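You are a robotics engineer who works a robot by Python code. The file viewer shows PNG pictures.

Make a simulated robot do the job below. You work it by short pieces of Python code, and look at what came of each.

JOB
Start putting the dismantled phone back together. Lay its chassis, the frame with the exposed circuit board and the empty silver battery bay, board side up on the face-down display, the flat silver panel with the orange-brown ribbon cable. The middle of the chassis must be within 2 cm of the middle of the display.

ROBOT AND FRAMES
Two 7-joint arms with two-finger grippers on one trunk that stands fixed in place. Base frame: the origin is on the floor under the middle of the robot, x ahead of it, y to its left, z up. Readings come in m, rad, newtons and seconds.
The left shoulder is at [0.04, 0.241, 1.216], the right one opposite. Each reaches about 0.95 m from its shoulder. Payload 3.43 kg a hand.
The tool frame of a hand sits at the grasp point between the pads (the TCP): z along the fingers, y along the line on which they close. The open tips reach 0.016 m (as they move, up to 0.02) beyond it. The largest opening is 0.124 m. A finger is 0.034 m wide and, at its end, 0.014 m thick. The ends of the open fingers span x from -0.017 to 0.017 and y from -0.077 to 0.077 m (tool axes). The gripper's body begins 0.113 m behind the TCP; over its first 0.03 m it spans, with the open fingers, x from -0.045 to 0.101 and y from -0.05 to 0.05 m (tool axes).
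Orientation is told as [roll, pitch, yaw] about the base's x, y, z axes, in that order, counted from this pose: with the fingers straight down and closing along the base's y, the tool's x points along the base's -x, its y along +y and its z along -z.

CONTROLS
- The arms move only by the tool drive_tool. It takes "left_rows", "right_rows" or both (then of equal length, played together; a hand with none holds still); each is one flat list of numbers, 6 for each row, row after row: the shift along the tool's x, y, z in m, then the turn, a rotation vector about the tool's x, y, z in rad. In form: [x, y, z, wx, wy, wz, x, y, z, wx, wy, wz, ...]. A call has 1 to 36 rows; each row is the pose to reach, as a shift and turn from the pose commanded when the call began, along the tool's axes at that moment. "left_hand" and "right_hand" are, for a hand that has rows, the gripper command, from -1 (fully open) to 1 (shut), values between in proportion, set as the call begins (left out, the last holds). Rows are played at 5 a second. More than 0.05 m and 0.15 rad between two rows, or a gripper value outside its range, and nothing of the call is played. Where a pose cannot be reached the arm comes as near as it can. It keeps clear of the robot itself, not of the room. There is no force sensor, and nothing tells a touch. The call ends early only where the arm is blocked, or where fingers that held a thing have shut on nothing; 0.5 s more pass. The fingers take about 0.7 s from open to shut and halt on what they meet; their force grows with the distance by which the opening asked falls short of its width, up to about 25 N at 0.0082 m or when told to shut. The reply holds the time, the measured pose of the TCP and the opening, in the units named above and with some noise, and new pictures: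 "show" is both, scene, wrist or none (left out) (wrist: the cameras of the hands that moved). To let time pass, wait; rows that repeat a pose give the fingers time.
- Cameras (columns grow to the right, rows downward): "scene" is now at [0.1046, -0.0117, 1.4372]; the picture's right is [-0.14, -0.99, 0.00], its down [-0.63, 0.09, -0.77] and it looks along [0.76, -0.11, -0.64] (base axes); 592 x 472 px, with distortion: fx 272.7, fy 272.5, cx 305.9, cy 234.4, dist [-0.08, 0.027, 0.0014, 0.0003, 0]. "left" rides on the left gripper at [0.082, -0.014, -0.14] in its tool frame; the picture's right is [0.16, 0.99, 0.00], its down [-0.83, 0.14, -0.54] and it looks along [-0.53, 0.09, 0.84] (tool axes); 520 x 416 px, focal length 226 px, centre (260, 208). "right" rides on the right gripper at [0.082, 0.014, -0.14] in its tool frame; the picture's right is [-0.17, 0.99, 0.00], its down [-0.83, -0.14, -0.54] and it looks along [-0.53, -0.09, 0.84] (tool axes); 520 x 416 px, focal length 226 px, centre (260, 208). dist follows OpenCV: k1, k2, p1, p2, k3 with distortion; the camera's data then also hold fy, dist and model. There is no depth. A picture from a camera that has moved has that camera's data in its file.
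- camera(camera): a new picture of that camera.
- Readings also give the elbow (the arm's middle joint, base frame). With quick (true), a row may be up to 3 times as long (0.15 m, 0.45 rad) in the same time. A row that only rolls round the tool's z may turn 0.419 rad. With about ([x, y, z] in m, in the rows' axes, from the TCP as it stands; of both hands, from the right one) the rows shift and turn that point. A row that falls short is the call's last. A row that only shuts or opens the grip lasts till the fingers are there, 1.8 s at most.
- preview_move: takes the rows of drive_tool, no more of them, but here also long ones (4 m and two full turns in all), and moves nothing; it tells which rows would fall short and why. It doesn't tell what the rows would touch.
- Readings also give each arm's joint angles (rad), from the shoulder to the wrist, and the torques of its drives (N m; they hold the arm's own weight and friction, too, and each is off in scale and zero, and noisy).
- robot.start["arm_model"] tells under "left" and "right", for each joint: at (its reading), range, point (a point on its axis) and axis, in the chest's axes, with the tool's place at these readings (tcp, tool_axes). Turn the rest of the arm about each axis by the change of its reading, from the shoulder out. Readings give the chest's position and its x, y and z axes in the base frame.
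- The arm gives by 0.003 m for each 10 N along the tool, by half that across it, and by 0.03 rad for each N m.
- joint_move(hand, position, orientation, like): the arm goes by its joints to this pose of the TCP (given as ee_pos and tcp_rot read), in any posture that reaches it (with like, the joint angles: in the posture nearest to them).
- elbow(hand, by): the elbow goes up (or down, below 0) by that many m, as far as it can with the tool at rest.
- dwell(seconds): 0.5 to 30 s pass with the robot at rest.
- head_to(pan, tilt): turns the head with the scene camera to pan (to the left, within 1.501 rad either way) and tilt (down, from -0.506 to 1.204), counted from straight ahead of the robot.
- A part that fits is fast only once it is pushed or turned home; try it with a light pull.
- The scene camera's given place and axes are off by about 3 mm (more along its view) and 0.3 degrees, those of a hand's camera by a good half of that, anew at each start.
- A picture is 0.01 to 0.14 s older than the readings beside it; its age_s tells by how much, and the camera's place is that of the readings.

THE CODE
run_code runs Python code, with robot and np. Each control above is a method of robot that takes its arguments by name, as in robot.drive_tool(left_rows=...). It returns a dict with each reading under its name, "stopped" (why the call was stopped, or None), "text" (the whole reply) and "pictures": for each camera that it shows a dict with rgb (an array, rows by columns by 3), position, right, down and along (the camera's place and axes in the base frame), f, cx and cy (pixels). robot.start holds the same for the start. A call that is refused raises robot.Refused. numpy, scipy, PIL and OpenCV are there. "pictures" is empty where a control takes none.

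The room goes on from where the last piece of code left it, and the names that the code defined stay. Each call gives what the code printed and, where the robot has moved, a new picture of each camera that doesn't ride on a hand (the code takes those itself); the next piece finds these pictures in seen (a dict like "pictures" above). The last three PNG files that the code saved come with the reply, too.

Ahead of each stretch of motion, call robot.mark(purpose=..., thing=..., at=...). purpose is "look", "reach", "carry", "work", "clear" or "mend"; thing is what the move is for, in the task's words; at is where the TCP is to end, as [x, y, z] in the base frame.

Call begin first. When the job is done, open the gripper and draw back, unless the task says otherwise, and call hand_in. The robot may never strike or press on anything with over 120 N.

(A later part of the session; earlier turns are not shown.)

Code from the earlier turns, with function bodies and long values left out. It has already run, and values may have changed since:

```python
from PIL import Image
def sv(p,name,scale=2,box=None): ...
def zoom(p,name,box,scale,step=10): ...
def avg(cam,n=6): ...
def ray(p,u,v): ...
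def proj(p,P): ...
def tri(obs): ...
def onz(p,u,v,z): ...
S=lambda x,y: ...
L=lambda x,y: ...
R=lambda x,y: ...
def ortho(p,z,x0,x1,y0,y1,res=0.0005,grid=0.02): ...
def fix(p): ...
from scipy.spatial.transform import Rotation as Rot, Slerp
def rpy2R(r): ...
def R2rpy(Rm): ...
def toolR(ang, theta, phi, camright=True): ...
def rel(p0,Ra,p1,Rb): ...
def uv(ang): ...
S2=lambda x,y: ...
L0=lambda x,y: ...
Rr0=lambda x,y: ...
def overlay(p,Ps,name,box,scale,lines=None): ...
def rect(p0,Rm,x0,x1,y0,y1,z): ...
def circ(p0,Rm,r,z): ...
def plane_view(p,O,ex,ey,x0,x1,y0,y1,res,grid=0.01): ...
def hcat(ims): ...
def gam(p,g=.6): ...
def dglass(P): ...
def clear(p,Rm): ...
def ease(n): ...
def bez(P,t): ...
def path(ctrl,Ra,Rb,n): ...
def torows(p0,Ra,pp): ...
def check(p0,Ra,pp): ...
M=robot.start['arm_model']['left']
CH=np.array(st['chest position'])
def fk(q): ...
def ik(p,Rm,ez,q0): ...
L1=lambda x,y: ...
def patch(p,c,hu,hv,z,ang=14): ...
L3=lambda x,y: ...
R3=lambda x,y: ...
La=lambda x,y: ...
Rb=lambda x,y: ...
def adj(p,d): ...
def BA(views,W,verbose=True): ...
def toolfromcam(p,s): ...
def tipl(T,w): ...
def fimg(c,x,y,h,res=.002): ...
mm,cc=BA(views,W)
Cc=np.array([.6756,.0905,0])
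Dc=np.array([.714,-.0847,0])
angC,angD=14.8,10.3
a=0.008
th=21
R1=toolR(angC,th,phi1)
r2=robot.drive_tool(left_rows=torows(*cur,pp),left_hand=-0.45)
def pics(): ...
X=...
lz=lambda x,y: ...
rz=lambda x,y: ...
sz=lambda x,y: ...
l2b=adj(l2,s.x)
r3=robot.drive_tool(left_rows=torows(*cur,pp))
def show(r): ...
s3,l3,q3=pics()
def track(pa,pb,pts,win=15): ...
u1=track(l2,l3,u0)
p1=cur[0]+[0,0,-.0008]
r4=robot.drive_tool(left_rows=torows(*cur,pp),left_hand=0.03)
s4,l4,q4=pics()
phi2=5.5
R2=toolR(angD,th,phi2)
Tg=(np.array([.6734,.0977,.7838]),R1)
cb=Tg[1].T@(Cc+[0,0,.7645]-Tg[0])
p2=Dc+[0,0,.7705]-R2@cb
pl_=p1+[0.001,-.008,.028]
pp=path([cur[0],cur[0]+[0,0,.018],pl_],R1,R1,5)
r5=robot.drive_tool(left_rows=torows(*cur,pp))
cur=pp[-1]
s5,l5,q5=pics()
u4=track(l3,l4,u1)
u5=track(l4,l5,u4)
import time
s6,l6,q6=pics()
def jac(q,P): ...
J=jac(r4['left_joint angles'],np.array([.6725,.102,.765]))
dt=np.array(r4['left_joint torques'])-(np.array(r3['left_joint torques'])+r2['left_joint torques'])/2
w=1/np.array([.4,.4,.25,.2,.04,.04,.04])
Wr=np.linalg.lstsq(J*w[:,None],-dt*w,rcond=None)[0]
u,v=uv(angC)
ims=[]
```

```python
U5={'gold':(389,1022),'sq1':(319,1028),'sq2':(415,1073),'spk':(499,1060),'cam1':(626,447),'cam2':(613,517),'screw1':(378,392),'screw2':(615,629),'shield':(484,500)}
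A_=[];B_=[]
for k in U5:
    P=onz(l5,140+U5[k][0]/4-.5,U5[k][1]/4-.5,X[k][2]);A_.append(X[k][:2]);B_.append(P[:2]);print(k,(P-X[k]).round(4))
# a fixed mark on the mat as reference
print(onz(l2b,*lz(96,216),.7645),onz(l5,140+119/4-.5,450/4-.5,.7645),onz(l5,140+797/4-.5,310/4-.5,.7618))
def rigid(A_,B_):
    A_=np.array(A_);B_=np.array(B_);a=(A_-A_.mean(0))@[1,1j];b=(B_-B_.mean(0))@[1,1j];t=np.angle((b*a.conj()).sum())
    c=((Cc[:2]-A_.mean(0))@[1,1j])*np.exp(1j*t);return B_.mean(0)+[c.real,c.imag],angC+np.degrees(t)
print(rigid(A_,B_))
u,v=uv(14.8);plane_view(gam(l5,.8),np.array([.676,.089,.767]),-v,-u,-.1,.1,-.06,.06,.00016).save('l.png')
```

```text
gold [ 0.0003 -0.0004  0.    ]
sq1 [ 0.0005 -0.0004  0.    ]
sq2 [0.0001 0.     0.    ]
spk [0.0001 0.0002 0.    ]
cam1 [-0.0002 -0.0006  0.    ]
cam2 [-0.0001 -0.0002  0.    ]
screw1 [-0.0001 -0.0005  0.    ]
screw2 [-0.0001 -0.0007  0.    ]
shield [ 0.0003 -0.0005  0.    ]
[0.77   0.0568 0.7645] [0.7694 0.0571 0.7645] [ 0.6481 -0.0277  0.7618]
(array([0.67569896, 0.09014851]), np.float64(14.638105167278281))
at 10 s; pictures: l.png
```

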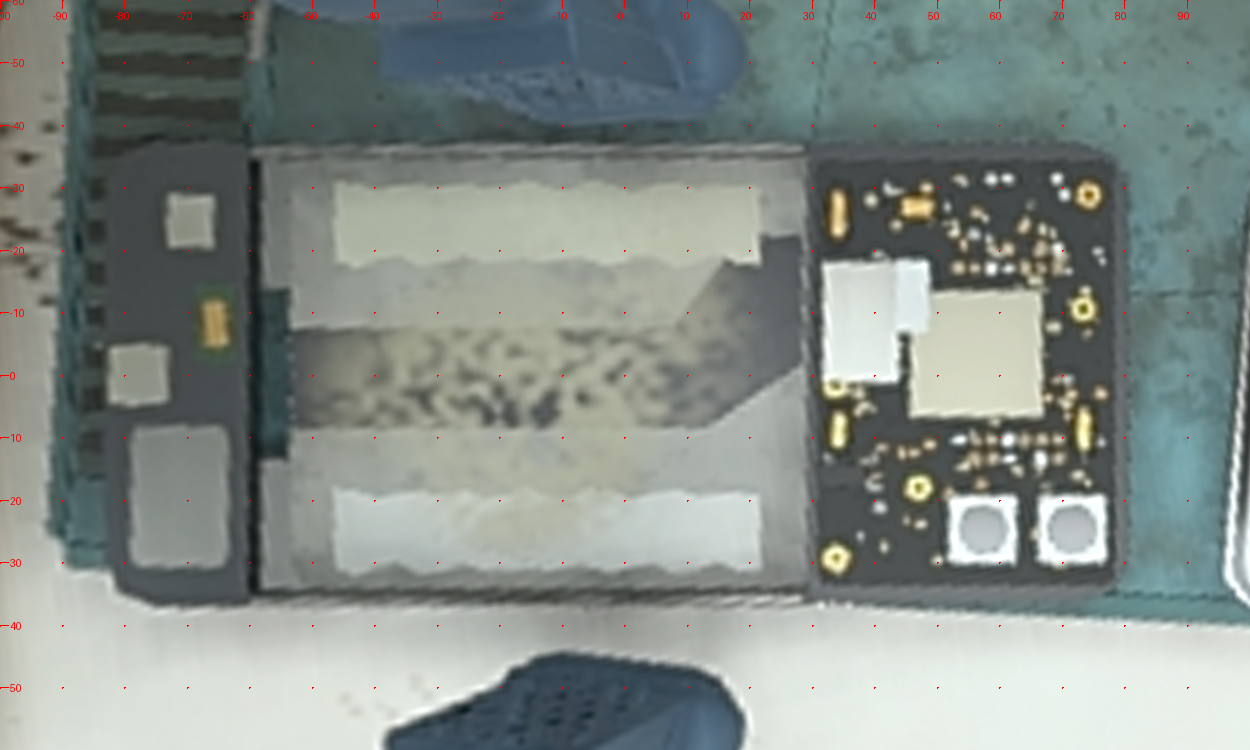

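```python
Cc=np.array([.6759,.0900,0]);angC=14.65
R1=toolR(angC,th,0.6);p1=Cc+a*uv(angC)[1]-0.0012*uv(angC)[0]+[0,0,.7840]
pp=path([cur[0],p1+[0,0,.018],p1],cur[1],R1,7);check(*cur,pp)
robot.mark(purpose='mend',thing='chassis',at=[float(x) for x in p1])
r6=robot.drive_tool(left_rows=torows(*cur,pp),left_hand=-0.37);cur=pp[-1];show(r6)
l6=adj(fix(avg('left',4)),mm[1])
if r6['stopped'] is None and r6['left_opening']>0.082:
    r7=robot.drive_tool(left_rows=[0.]*6,left_hand=1);show(r7)
s7,l7,q7=pics()
zoom(gam(l7,.8),'l.png',(140,50,380,290),5,20);zoom(gam(q7,.8),'r.png',(395,135,520,230),10)
```

```text
step 0.0054 0.0022583609642998865 clear [0.031 0.029 0.028 0.026 0.024 0.02  0.019]
every row is in reach
{'stopped': None, 'clock': 12.0, 'left_ee_pos': [0.6729, 0.0962, 0.7843], 'left_tcp_rot': [-0.017, 0.371, 1.819], 'left_opening': 0.0849, 'left_joint angles': [1.175, 0.38, -1.41, 1.009, 1.862, -1.292, 2.73], 'left_joint torques': [23.08, 2.25, 7.31, 1.64, 0.61, 0.72, 0.19], 'left_elbow': [0.3676, 0.3499, 1.0852], "left joints allow a turn about the tool's z of": [5.76, -0.349]}
cmd [0.6727 0.0974 0.784 ] [-0.0112  0.3665  1.8225] fk [0.6725 0.0964 0.7852]
{'stopped': None, 'clock': 13.3, 'left_ee_pos': [0.6734, 0.096, 0.7844], 'left_tcp_rot': [-0.014, 0.369, 1.823], 'left_opening': 0.0729, 'left_joint angles': [1.175, 0.377, -1.408, 1.0, 1.868, -1.295, 2.728], 'left_joint torques': [22.67, 2.54, 6.57, 1.42, 0.41, 0.6, 0.21], 'left_elbow': [0.3667, 0.3462, 1.0831], "left joints allow a turn about the tool's z of": [5.76, -0.349]}
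cmd [0.6727 0.0974 0.784 ] [-0.0112  0.3665  1.8225] fk [0.6732 0.0967 0.785 ]
at 13 s; pictures: scene, l.png, r.png
```

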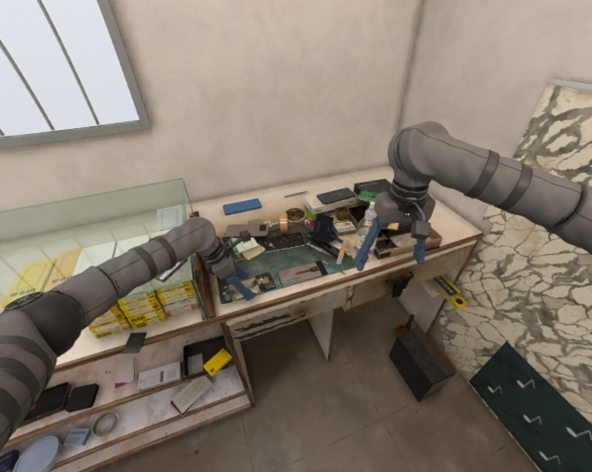

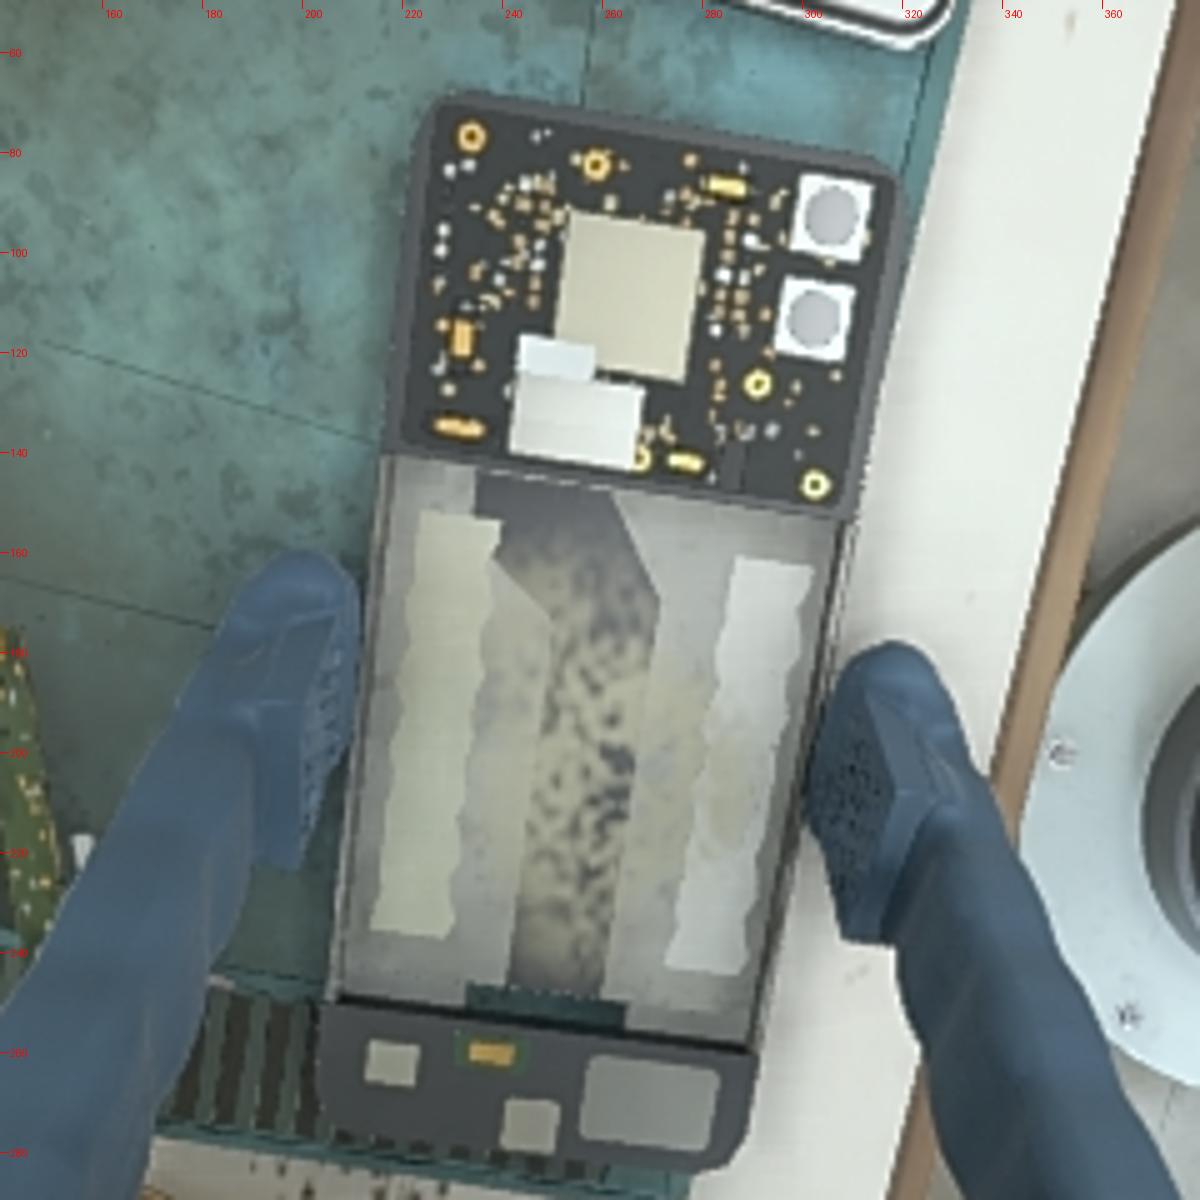

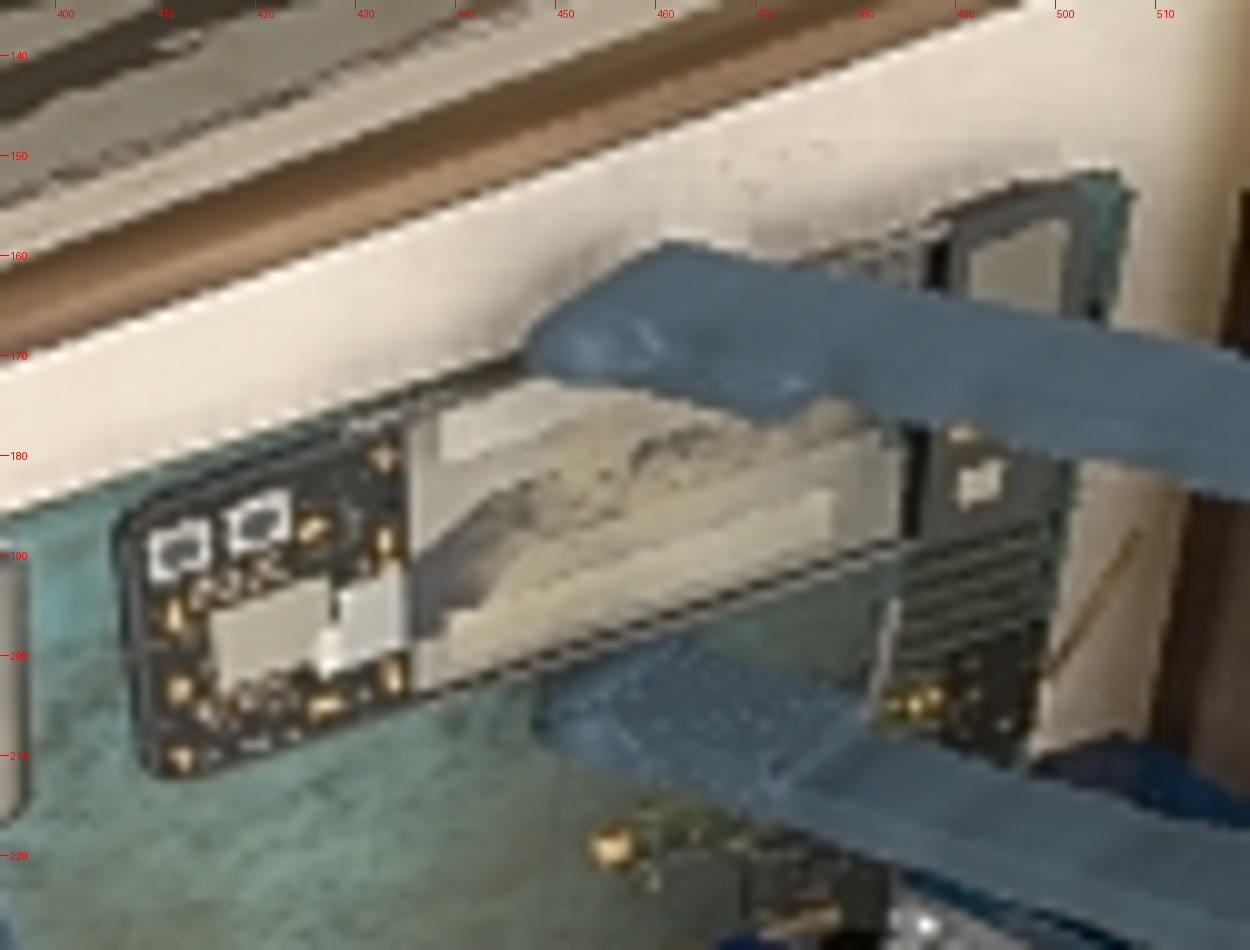

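```python
pp=path([cur[0],cur[0]+[0,0,.010]],R1,R1,4)
robot.mark(purpose='carry',thing='chassis',at=[float(x) for x in p2])
r8=robot.drive_tool(left_rows=torows(*cur,pp));cur=pp[-1];show(r8)
s8,l8,q8=pics()
zoom(gam(l8,.8),'l.png',(140,50,380,290),5,20);zoom(gam(q8,.8),'r.png',(395,135,520,230),10)
```

```text
{'stopped': None, 'clock': 14.5, 'left_ee_pos': [0.6727, 0.0964, 0.7944], 'left_tcp_rot': [-0.011, 0.372, 1.825], 'left_opening': 0.0729, 'left_joint angles': [1.187, 0.387, -1.407, 1.019, 1.876, -1.314, 2.745], 'left_joint torques': [24.32, 2.76, 7.81, 1.83, 0.63, 0.57, 0.18], 'left_elbow': [0.3668, 0.3499, 1.0904], "left joints allow a turn about the tool's z of": [5.76, -0.349]}
cmd [0.6727 0.0974 0.794 ] [-0.0112  0.3665  1.8225] fk [0.6729 0.0983 0.7939]
at 15 s; pictures: scene, l.png, r.png
```

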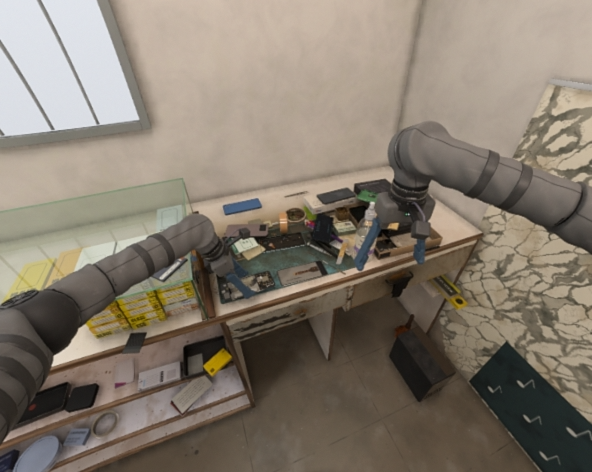

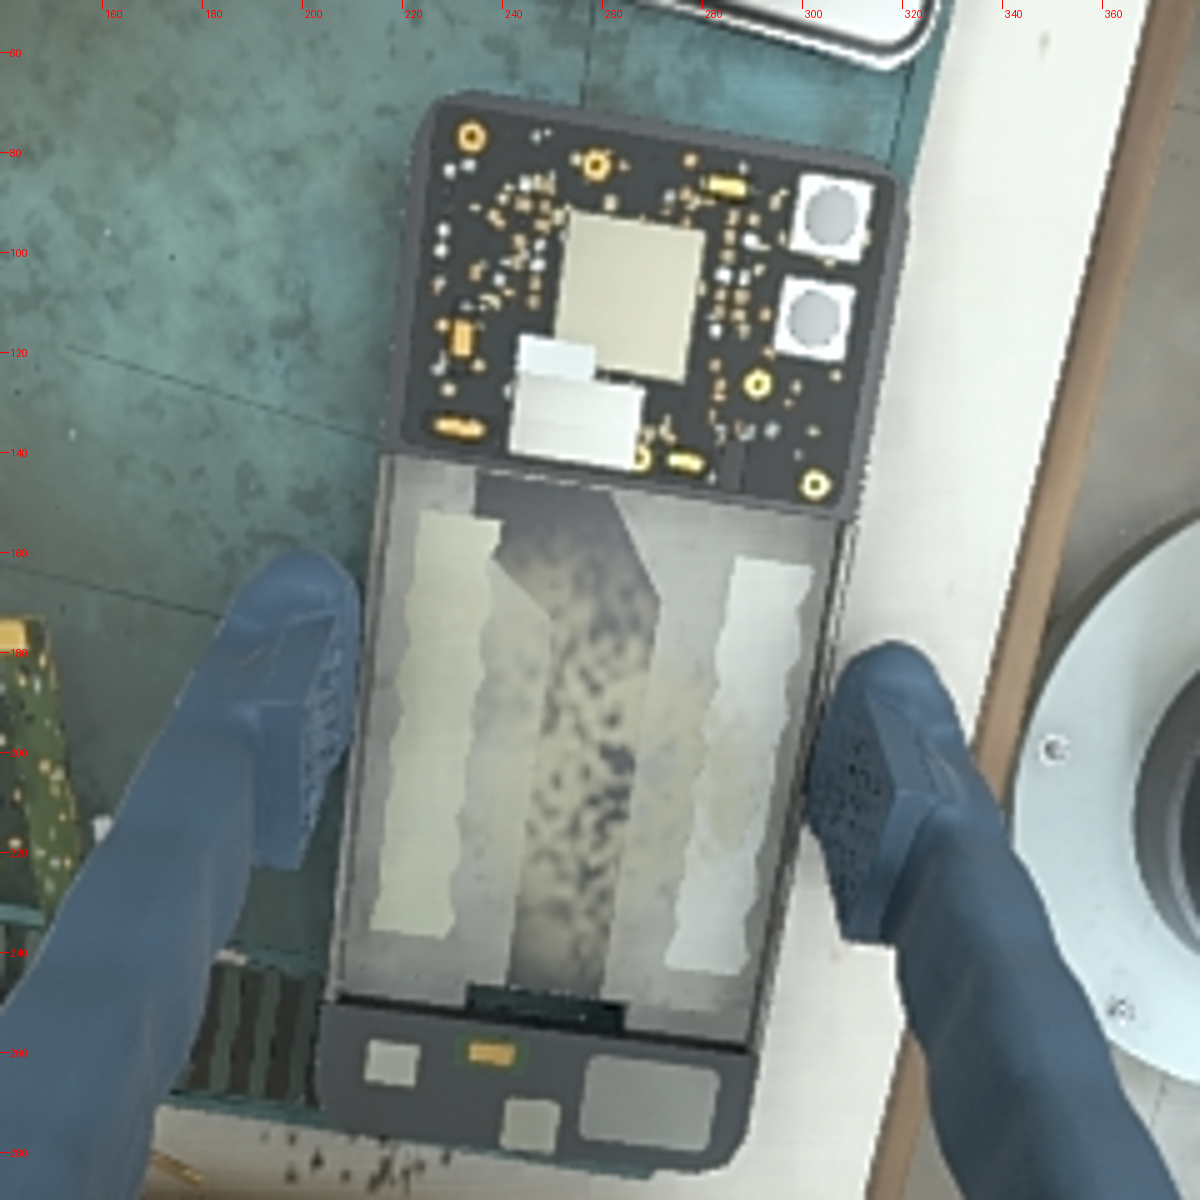

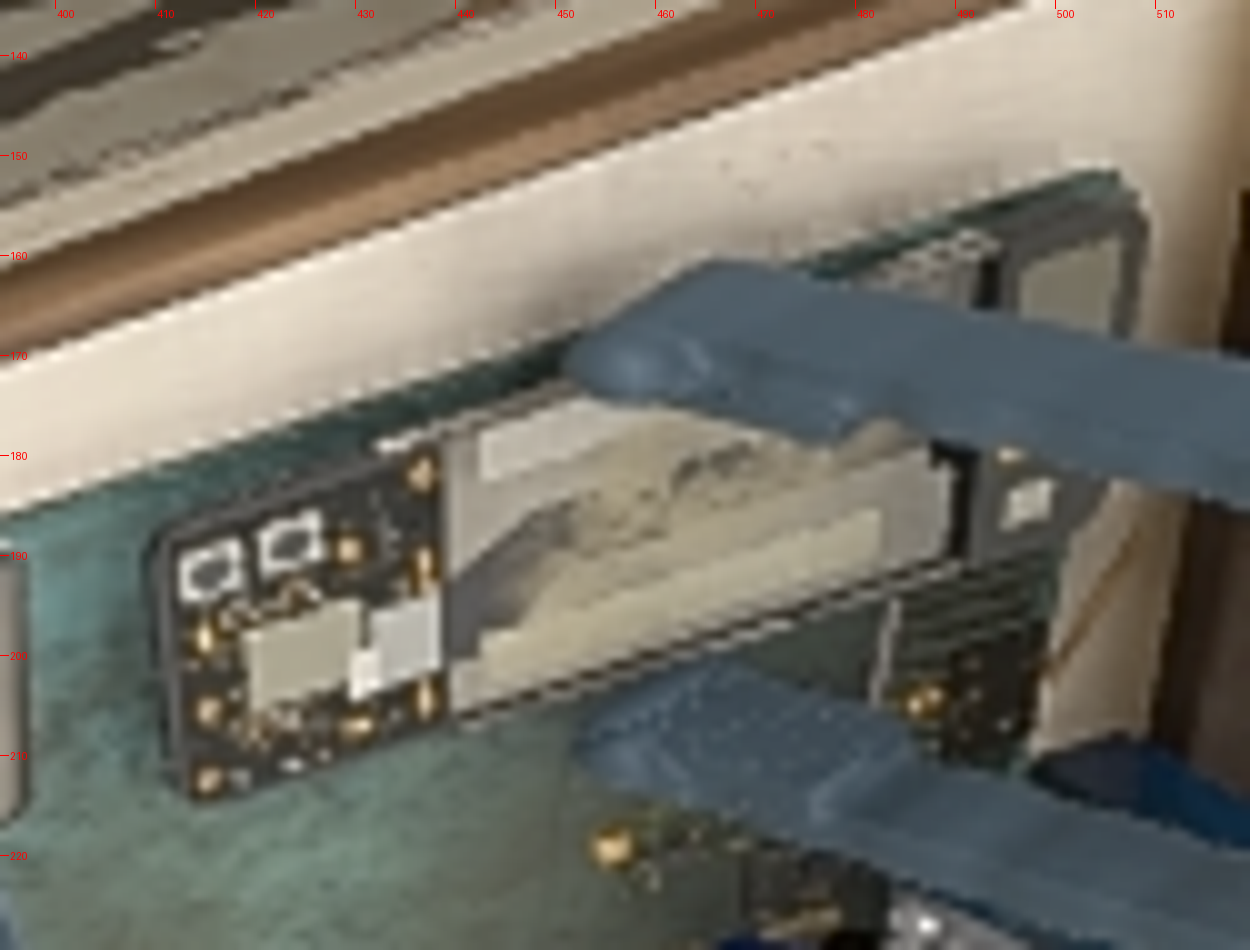

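```python
Tg=(np.array([.6732,.0965,.7846]),rpy2R([-.014,.369,1.823]));cb=Tg[1].T@(np.array([.6752,.0896,.7645])-Tg[0])
uD,vD=uv(angD)
def place(phi,off):
    R2=toolR(angD-0.3,21.1,phi);c=Dc-off*uD+off*vD+[0,0,.7682+.0355*np.sin(np.radians(phi-.8))];return c-R2@cb,R2
for phi in (4.5,5,5.5,6,6.5):
    p2,R2=place(phi,.002);end=p2+[0,0,.004]
    pp=path([cur[0],cur[0]+[0,-.02,.03],end+[0,.01,.03],end],cur[1],R2,14)
    print(phi,p2.round(4),np.linalg.norm(p2-0.245*R2[:,2]-[0.04,0.2412,1.2157]).round(4),robot.preview_move(left_rows=torows(*cur,pp+[(p2,R2)]))['text'])
print(np.round([x[0] for x in pp],3))
```

```text
4.5 [ 0.709  -0.0763  0.7905] 0.7057 left hand would fall short: row 13, 14, 15 (row 13: the arm is stretched; short by 0.004 m and 0.0 rad; no clear posture reaches the last pose from here; it does with the tool turned by [0.07, -0.489, 0.192] rad about the base axes)
5 [ 0.7088 -0.0763  0.7908] 0.7039 every row is in reach
5.5 [ 0.7086 -0.0764  0.7911] 0.7021 every row is in reach
6 [ 0.7084 -0.0764  0.7914] 0.7002 every row is in reach
6.5 [ 0.7083 -0.0764  0.7917] 0.6984 every row is in reach
[[ 0.673  0.096  0.795]
 [ 0.673  0.092  0.8  ]
 [ 0.675  0.083  0.805]
 [ 0.677  0.068  0.81 ]
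 [ 0.681  0.049  0.814]
 [ 0.686  0.028  0.816]
 [ 0.69   0.007  0.817]
 [ 0.695 -0.015  0.817]
 [ 0.7   -0.035  0.815]
 [ 0.704 -0.052  0.811]
 [ 0.706 -0.065  0.806]
 [ 0.708 -0.073  0.801]
 [ 0.708 -0.076  0.797]
 [ 0.708 -0.076  0.796]]
at 15 s; pictures: scene
```

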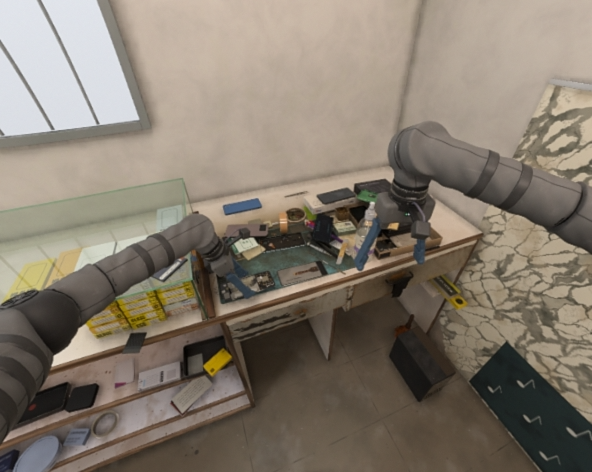

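```python
p2,R2=place(6.2,.0025);end=p2+[0,0,.004]
pp=path([cur[0],cur[0]+[0,-.02,.026],end+[0,.01,.026],end],cur[1],R2,15);check(*cur,pp)
robot.mark(purpose='carry',thing='chassis',at=[float(x) for x in p2])
r9=robot.drive_tool(left_rows=torows(*cur,pp));cur=pp[-1];show(r9)
s9,l9,q9=pics()
zoom(gam(l9,.8),'l.png',(140,30,380,310),4,20);zoom(gam(q9,.8),'r.png',(300,160,430,260),9);zoom(gam(s9,.8),'s.png',(250,230,350,310),10)
```

```text
step 0.0207 0.010808815239884272 clear [0.026 0.03  0.038 0.05  0.066 0.081 0.098 0.115 0.132 0.147 0.159 0.167
 0.171 0.173 0.173]
every row is in reach
{'stopped': None, 'clock': 17.8, 'left_ee_pos': [0.708, -0.0777, 0.7977], 'left_tcp_rot': [-0.115, 0.366, 1.706], 'left_opening': 0.0729, 'left_joint angles': [1.236, -0.164, -1.365, 0.389, 1.778, -1.229, 2.538], 'left_joint torques': [24.5, -1.59, 2.69, 1.93, 0.45, 0.84, 0.2], 'left_elbow': [0.3769, 0.1497, 1.1042], "left joints allow a turn about the tool's z of": [5.411, -0.524]}
cmd [ 0.7078 -0.076   0.7955] [-0.1159  0.366   1.7037] fk [ 0.7084 -0.0775  0.7977]
at 18 s; pictures: scene, l.png, r.png, s.png
```

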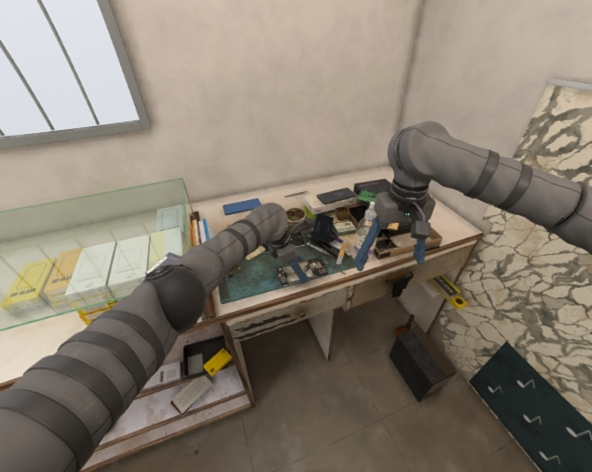

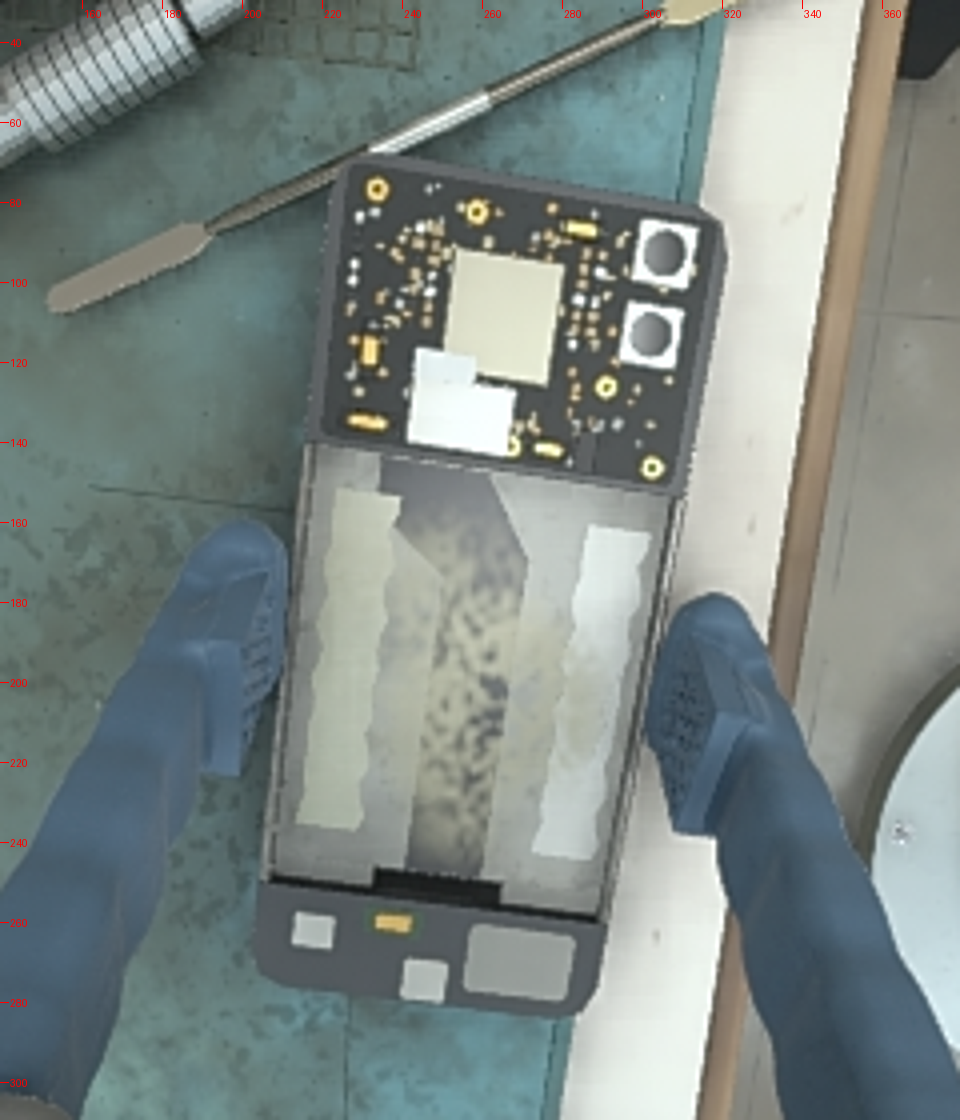

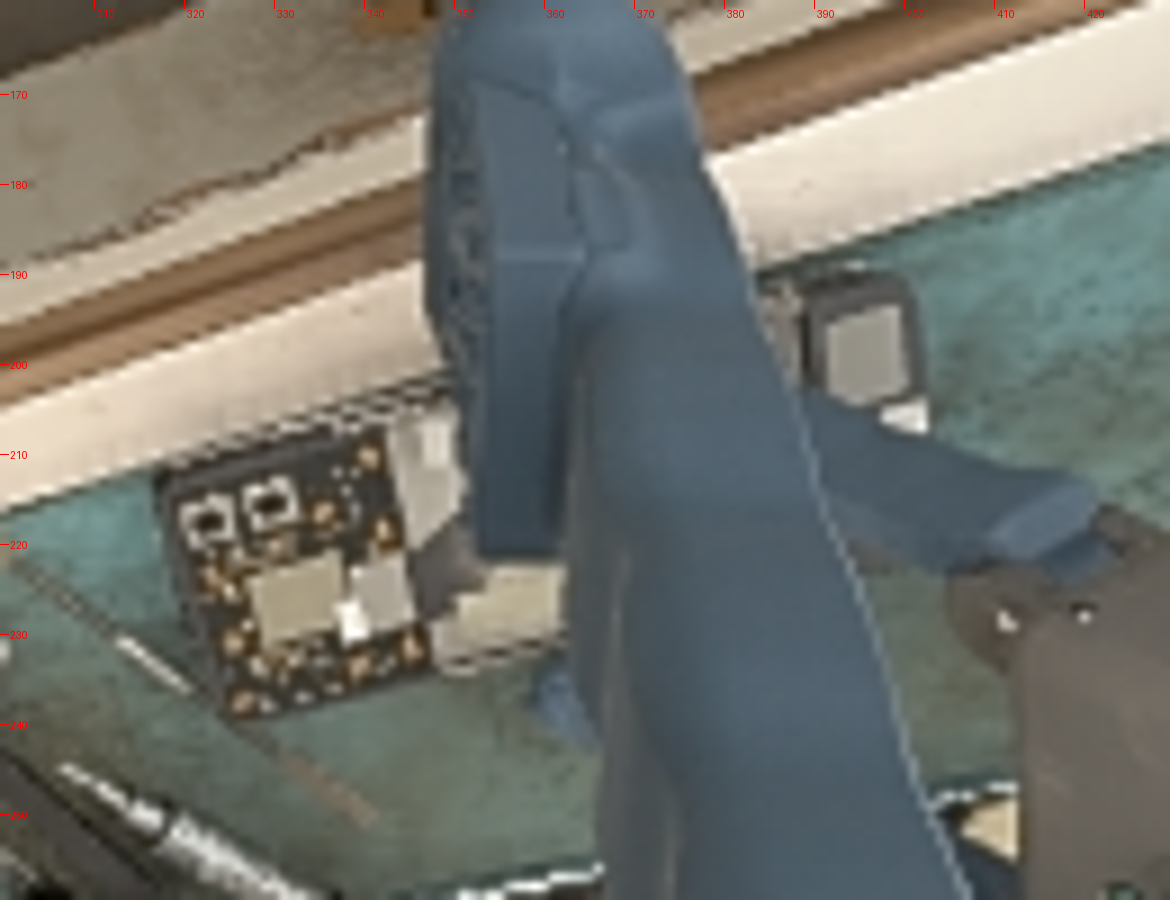

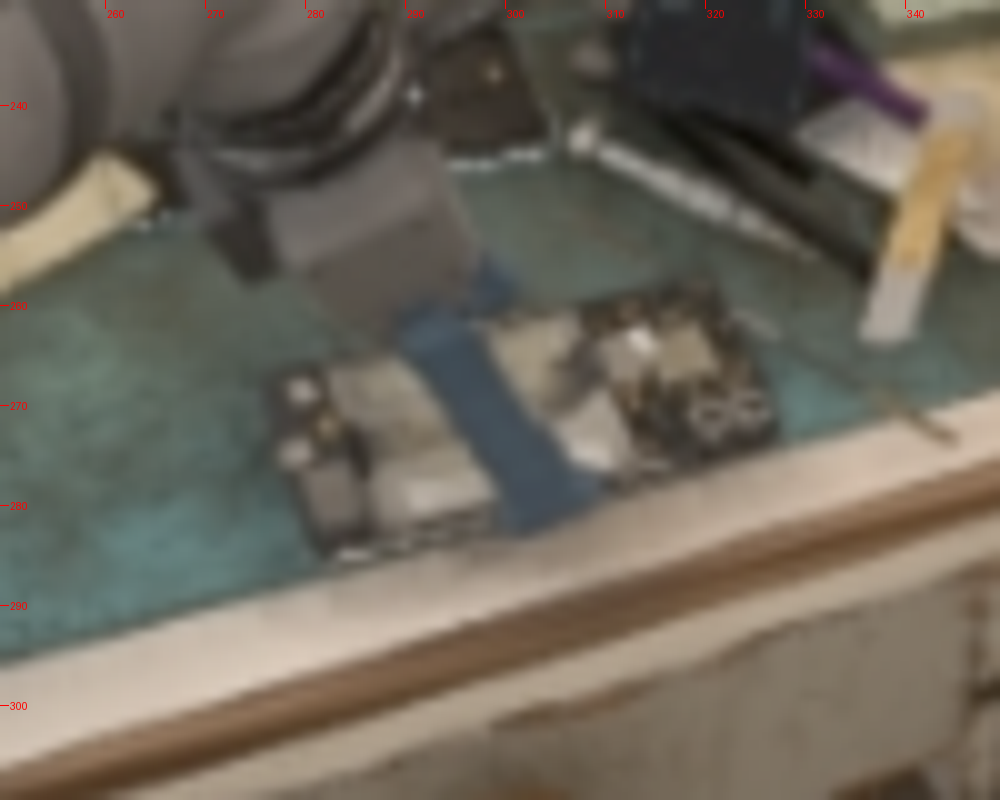

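```python
end=cur[0]+[0,0.0005,-.0062]
pp=path([cur[0],end],R2,R2,3);check(*cur,pp)
robot.mark(purpose='carry',thing='chassis',at=[float(x) for x in end])
r10=robot.drive_tool(left_rows=torows(*cur,pp));cur=pp[-1];show(r10)
s10,l10,q10=pics()
Rn=rpy2R(r10['left_tcp_rot']);Rc=Rn@Tg[1].T;c=np.array(r10['left_ee_pos'])+Rn@cb;u,v=uv(14.8)
print(c.round(4),[(c+Rc@(i*.0365*u+j*.08*v)).round(4) for i in(-1,1) for j in(-1,1)])
zoom(gam(l10,.8),'l.png',(140,30,380,310),4,20);zoom(gam(q10,.8),'r.png',(300,160,430,260),9);zoom(gam(s10,.8),'s.png',(250,230,350,310),10)
```

```text
step 0.0025 1.8784385544680658e-16 clear [0.172 0.171 0.17 ]
every row is in reach
{'stopped': None, 'clock': 18.8, 'left_ee_pos': [0.7087, -0.077, 0.7905], 'left_tcp_rot': [-0.114, 0.368, 1.708], 'left_opening': 0.0729, 'left_joint angles': [1.23, -0.195, -1.351, 0.318, 1.782, -1.216, 2.487], 'left_joint torques': [23.51, -1.91, 2.38, 1.97, 0.49, 0.7, 0.13], 'left_elbow': [0.3787, 0.1415, 1.1042], "left joints allow a turn about the tool's z of": [5.411, -0.698]}
cmd [ 0.7078 -0.0755  0.7893] [-0.1159  0.366   1.7037] fk [ 0.7082 -0.077   0.7901]
[ 0.712  -0.0837  0.7705] [array([ 0.6905, -0.1689,  0.7672]), array([ 0.662 , -0.0115,  0.767 ]), array([ 0.762, -0.156,  0.774]), array([0.7335, 0.0015, 0.7738])]
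at 19 s; pictures: scene, l.png, r.png, s.png
```

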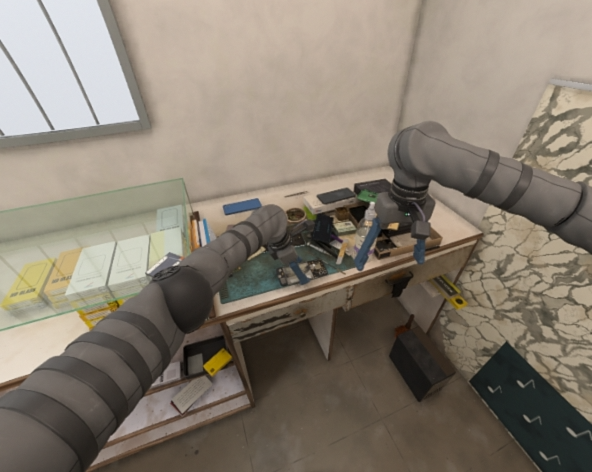

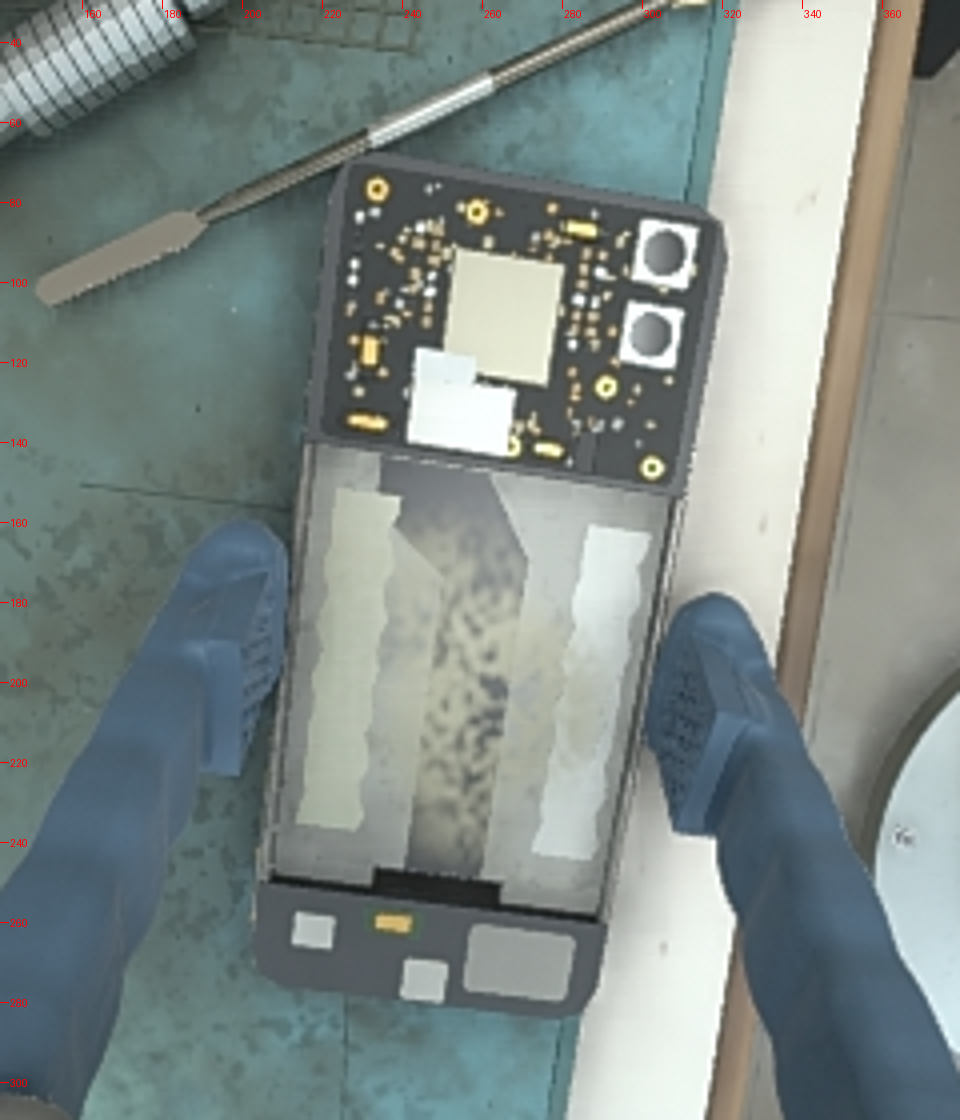

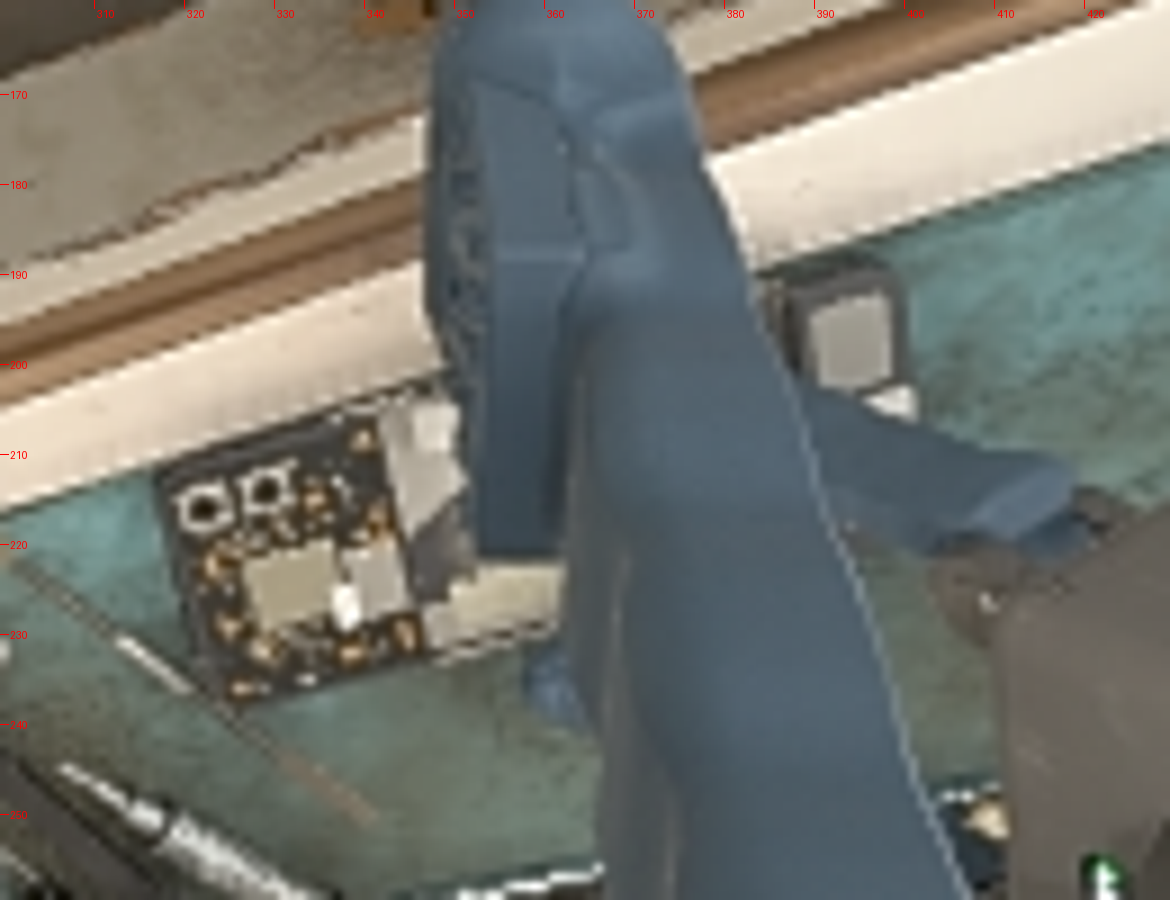

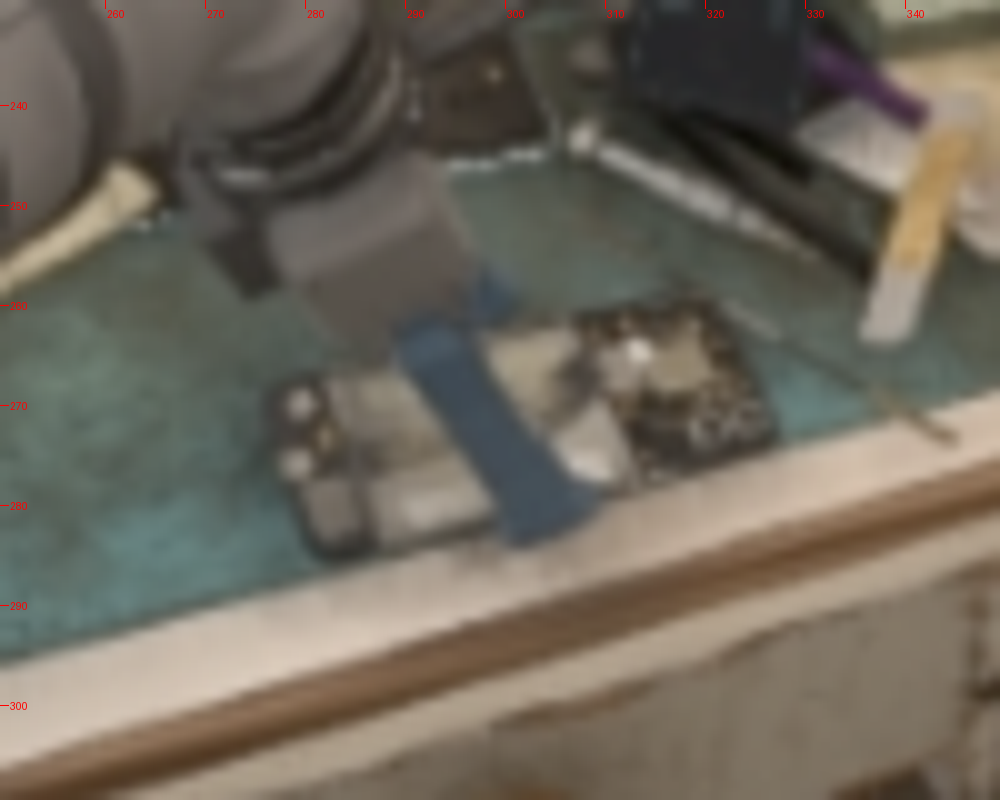

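```python
end=np.array([.655,-.045,.925])
robot.mark(purpose='clear',thing='chassis',at=[float(x) for x in end])
r11=robot.drive_tool(left_rows=[0.]*6,left_hand=-0.55);show(r11)
if r11['left_opening']>0.088:
    pp=path([cur[0],cur[0]+[-.004,0,.07],end],R2,R2,9);check(*cur,pp)
    r12=robot.drive_tool(left_rows=torows(*cur,pp),left_hand=-1);cur=pp[-1];show(r12)
s12,l12,q12=pics()
zoom(gam(l12,.8),'l.png',(0,0,520,416),3,20);zoom(gam(q12,.8),'r.png',(300,160,430,260),9);zoom(gam(s12,.8),'s.png',(200,220,370,320),8)
```

```text
{'stopped': None, 'clock': 19.6, 'left_ee_pos': [0.7082, -0.0774, 0.7895], 'left_tcp_rot': [-0.112, 0.368, 1.706], 'left_opening': 0.0959, 'left_joint angles': [1.23, -0.201, -1.349, 0.307, 1.784, -1.215, 2.478], 'left_joint torques': [24.44, -1.78, 1.94, 2.21, 0.5, 0.66, 0.25], 'left_elbow': [0.375, 0.1383, 1.1069], "left joints allow a turn about the tool's z of": [5.411, -0.698]}
cmd [ 0.7078 -0.0755  0.7893] [-0.1159  0.366   1.7037] fk [ 0.7078 -0.0779  0.7895]
step 0.0226 0.0 clear [0.172 0.177 0.183 0.188 0.189 0.188 0.187 0.185 0.184]
every row is in reach
{'stopped': None, 'clock': 21.9, 'left_ee_pos': [0.655, -0.0458, 0.9251], 'left_tcp_rot': [-0.122, 0.367, 1.7], 'left_opening': 0.1236, 'left_joint angles': [1.55, 0.222, -1.724, 1.199, 2.002, -1.215, 3.012], 'left_joint torques': [24.34, 1.01, 8.38, -1.11, 0.35, 0.56, 0.21], 'left_elbow': [0.403, 0.2884, 1.2029], "left joints allow a turn about the tool's z of": [6.109, 0.0]}
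cmd [ 0.655 -0.045  0.925] [-0.1159  0.366   1.7037] fk [ 0.6555 -0.0456  0.9264]
at 22 s; pictures: scene, l.png, r.png, s.png
```

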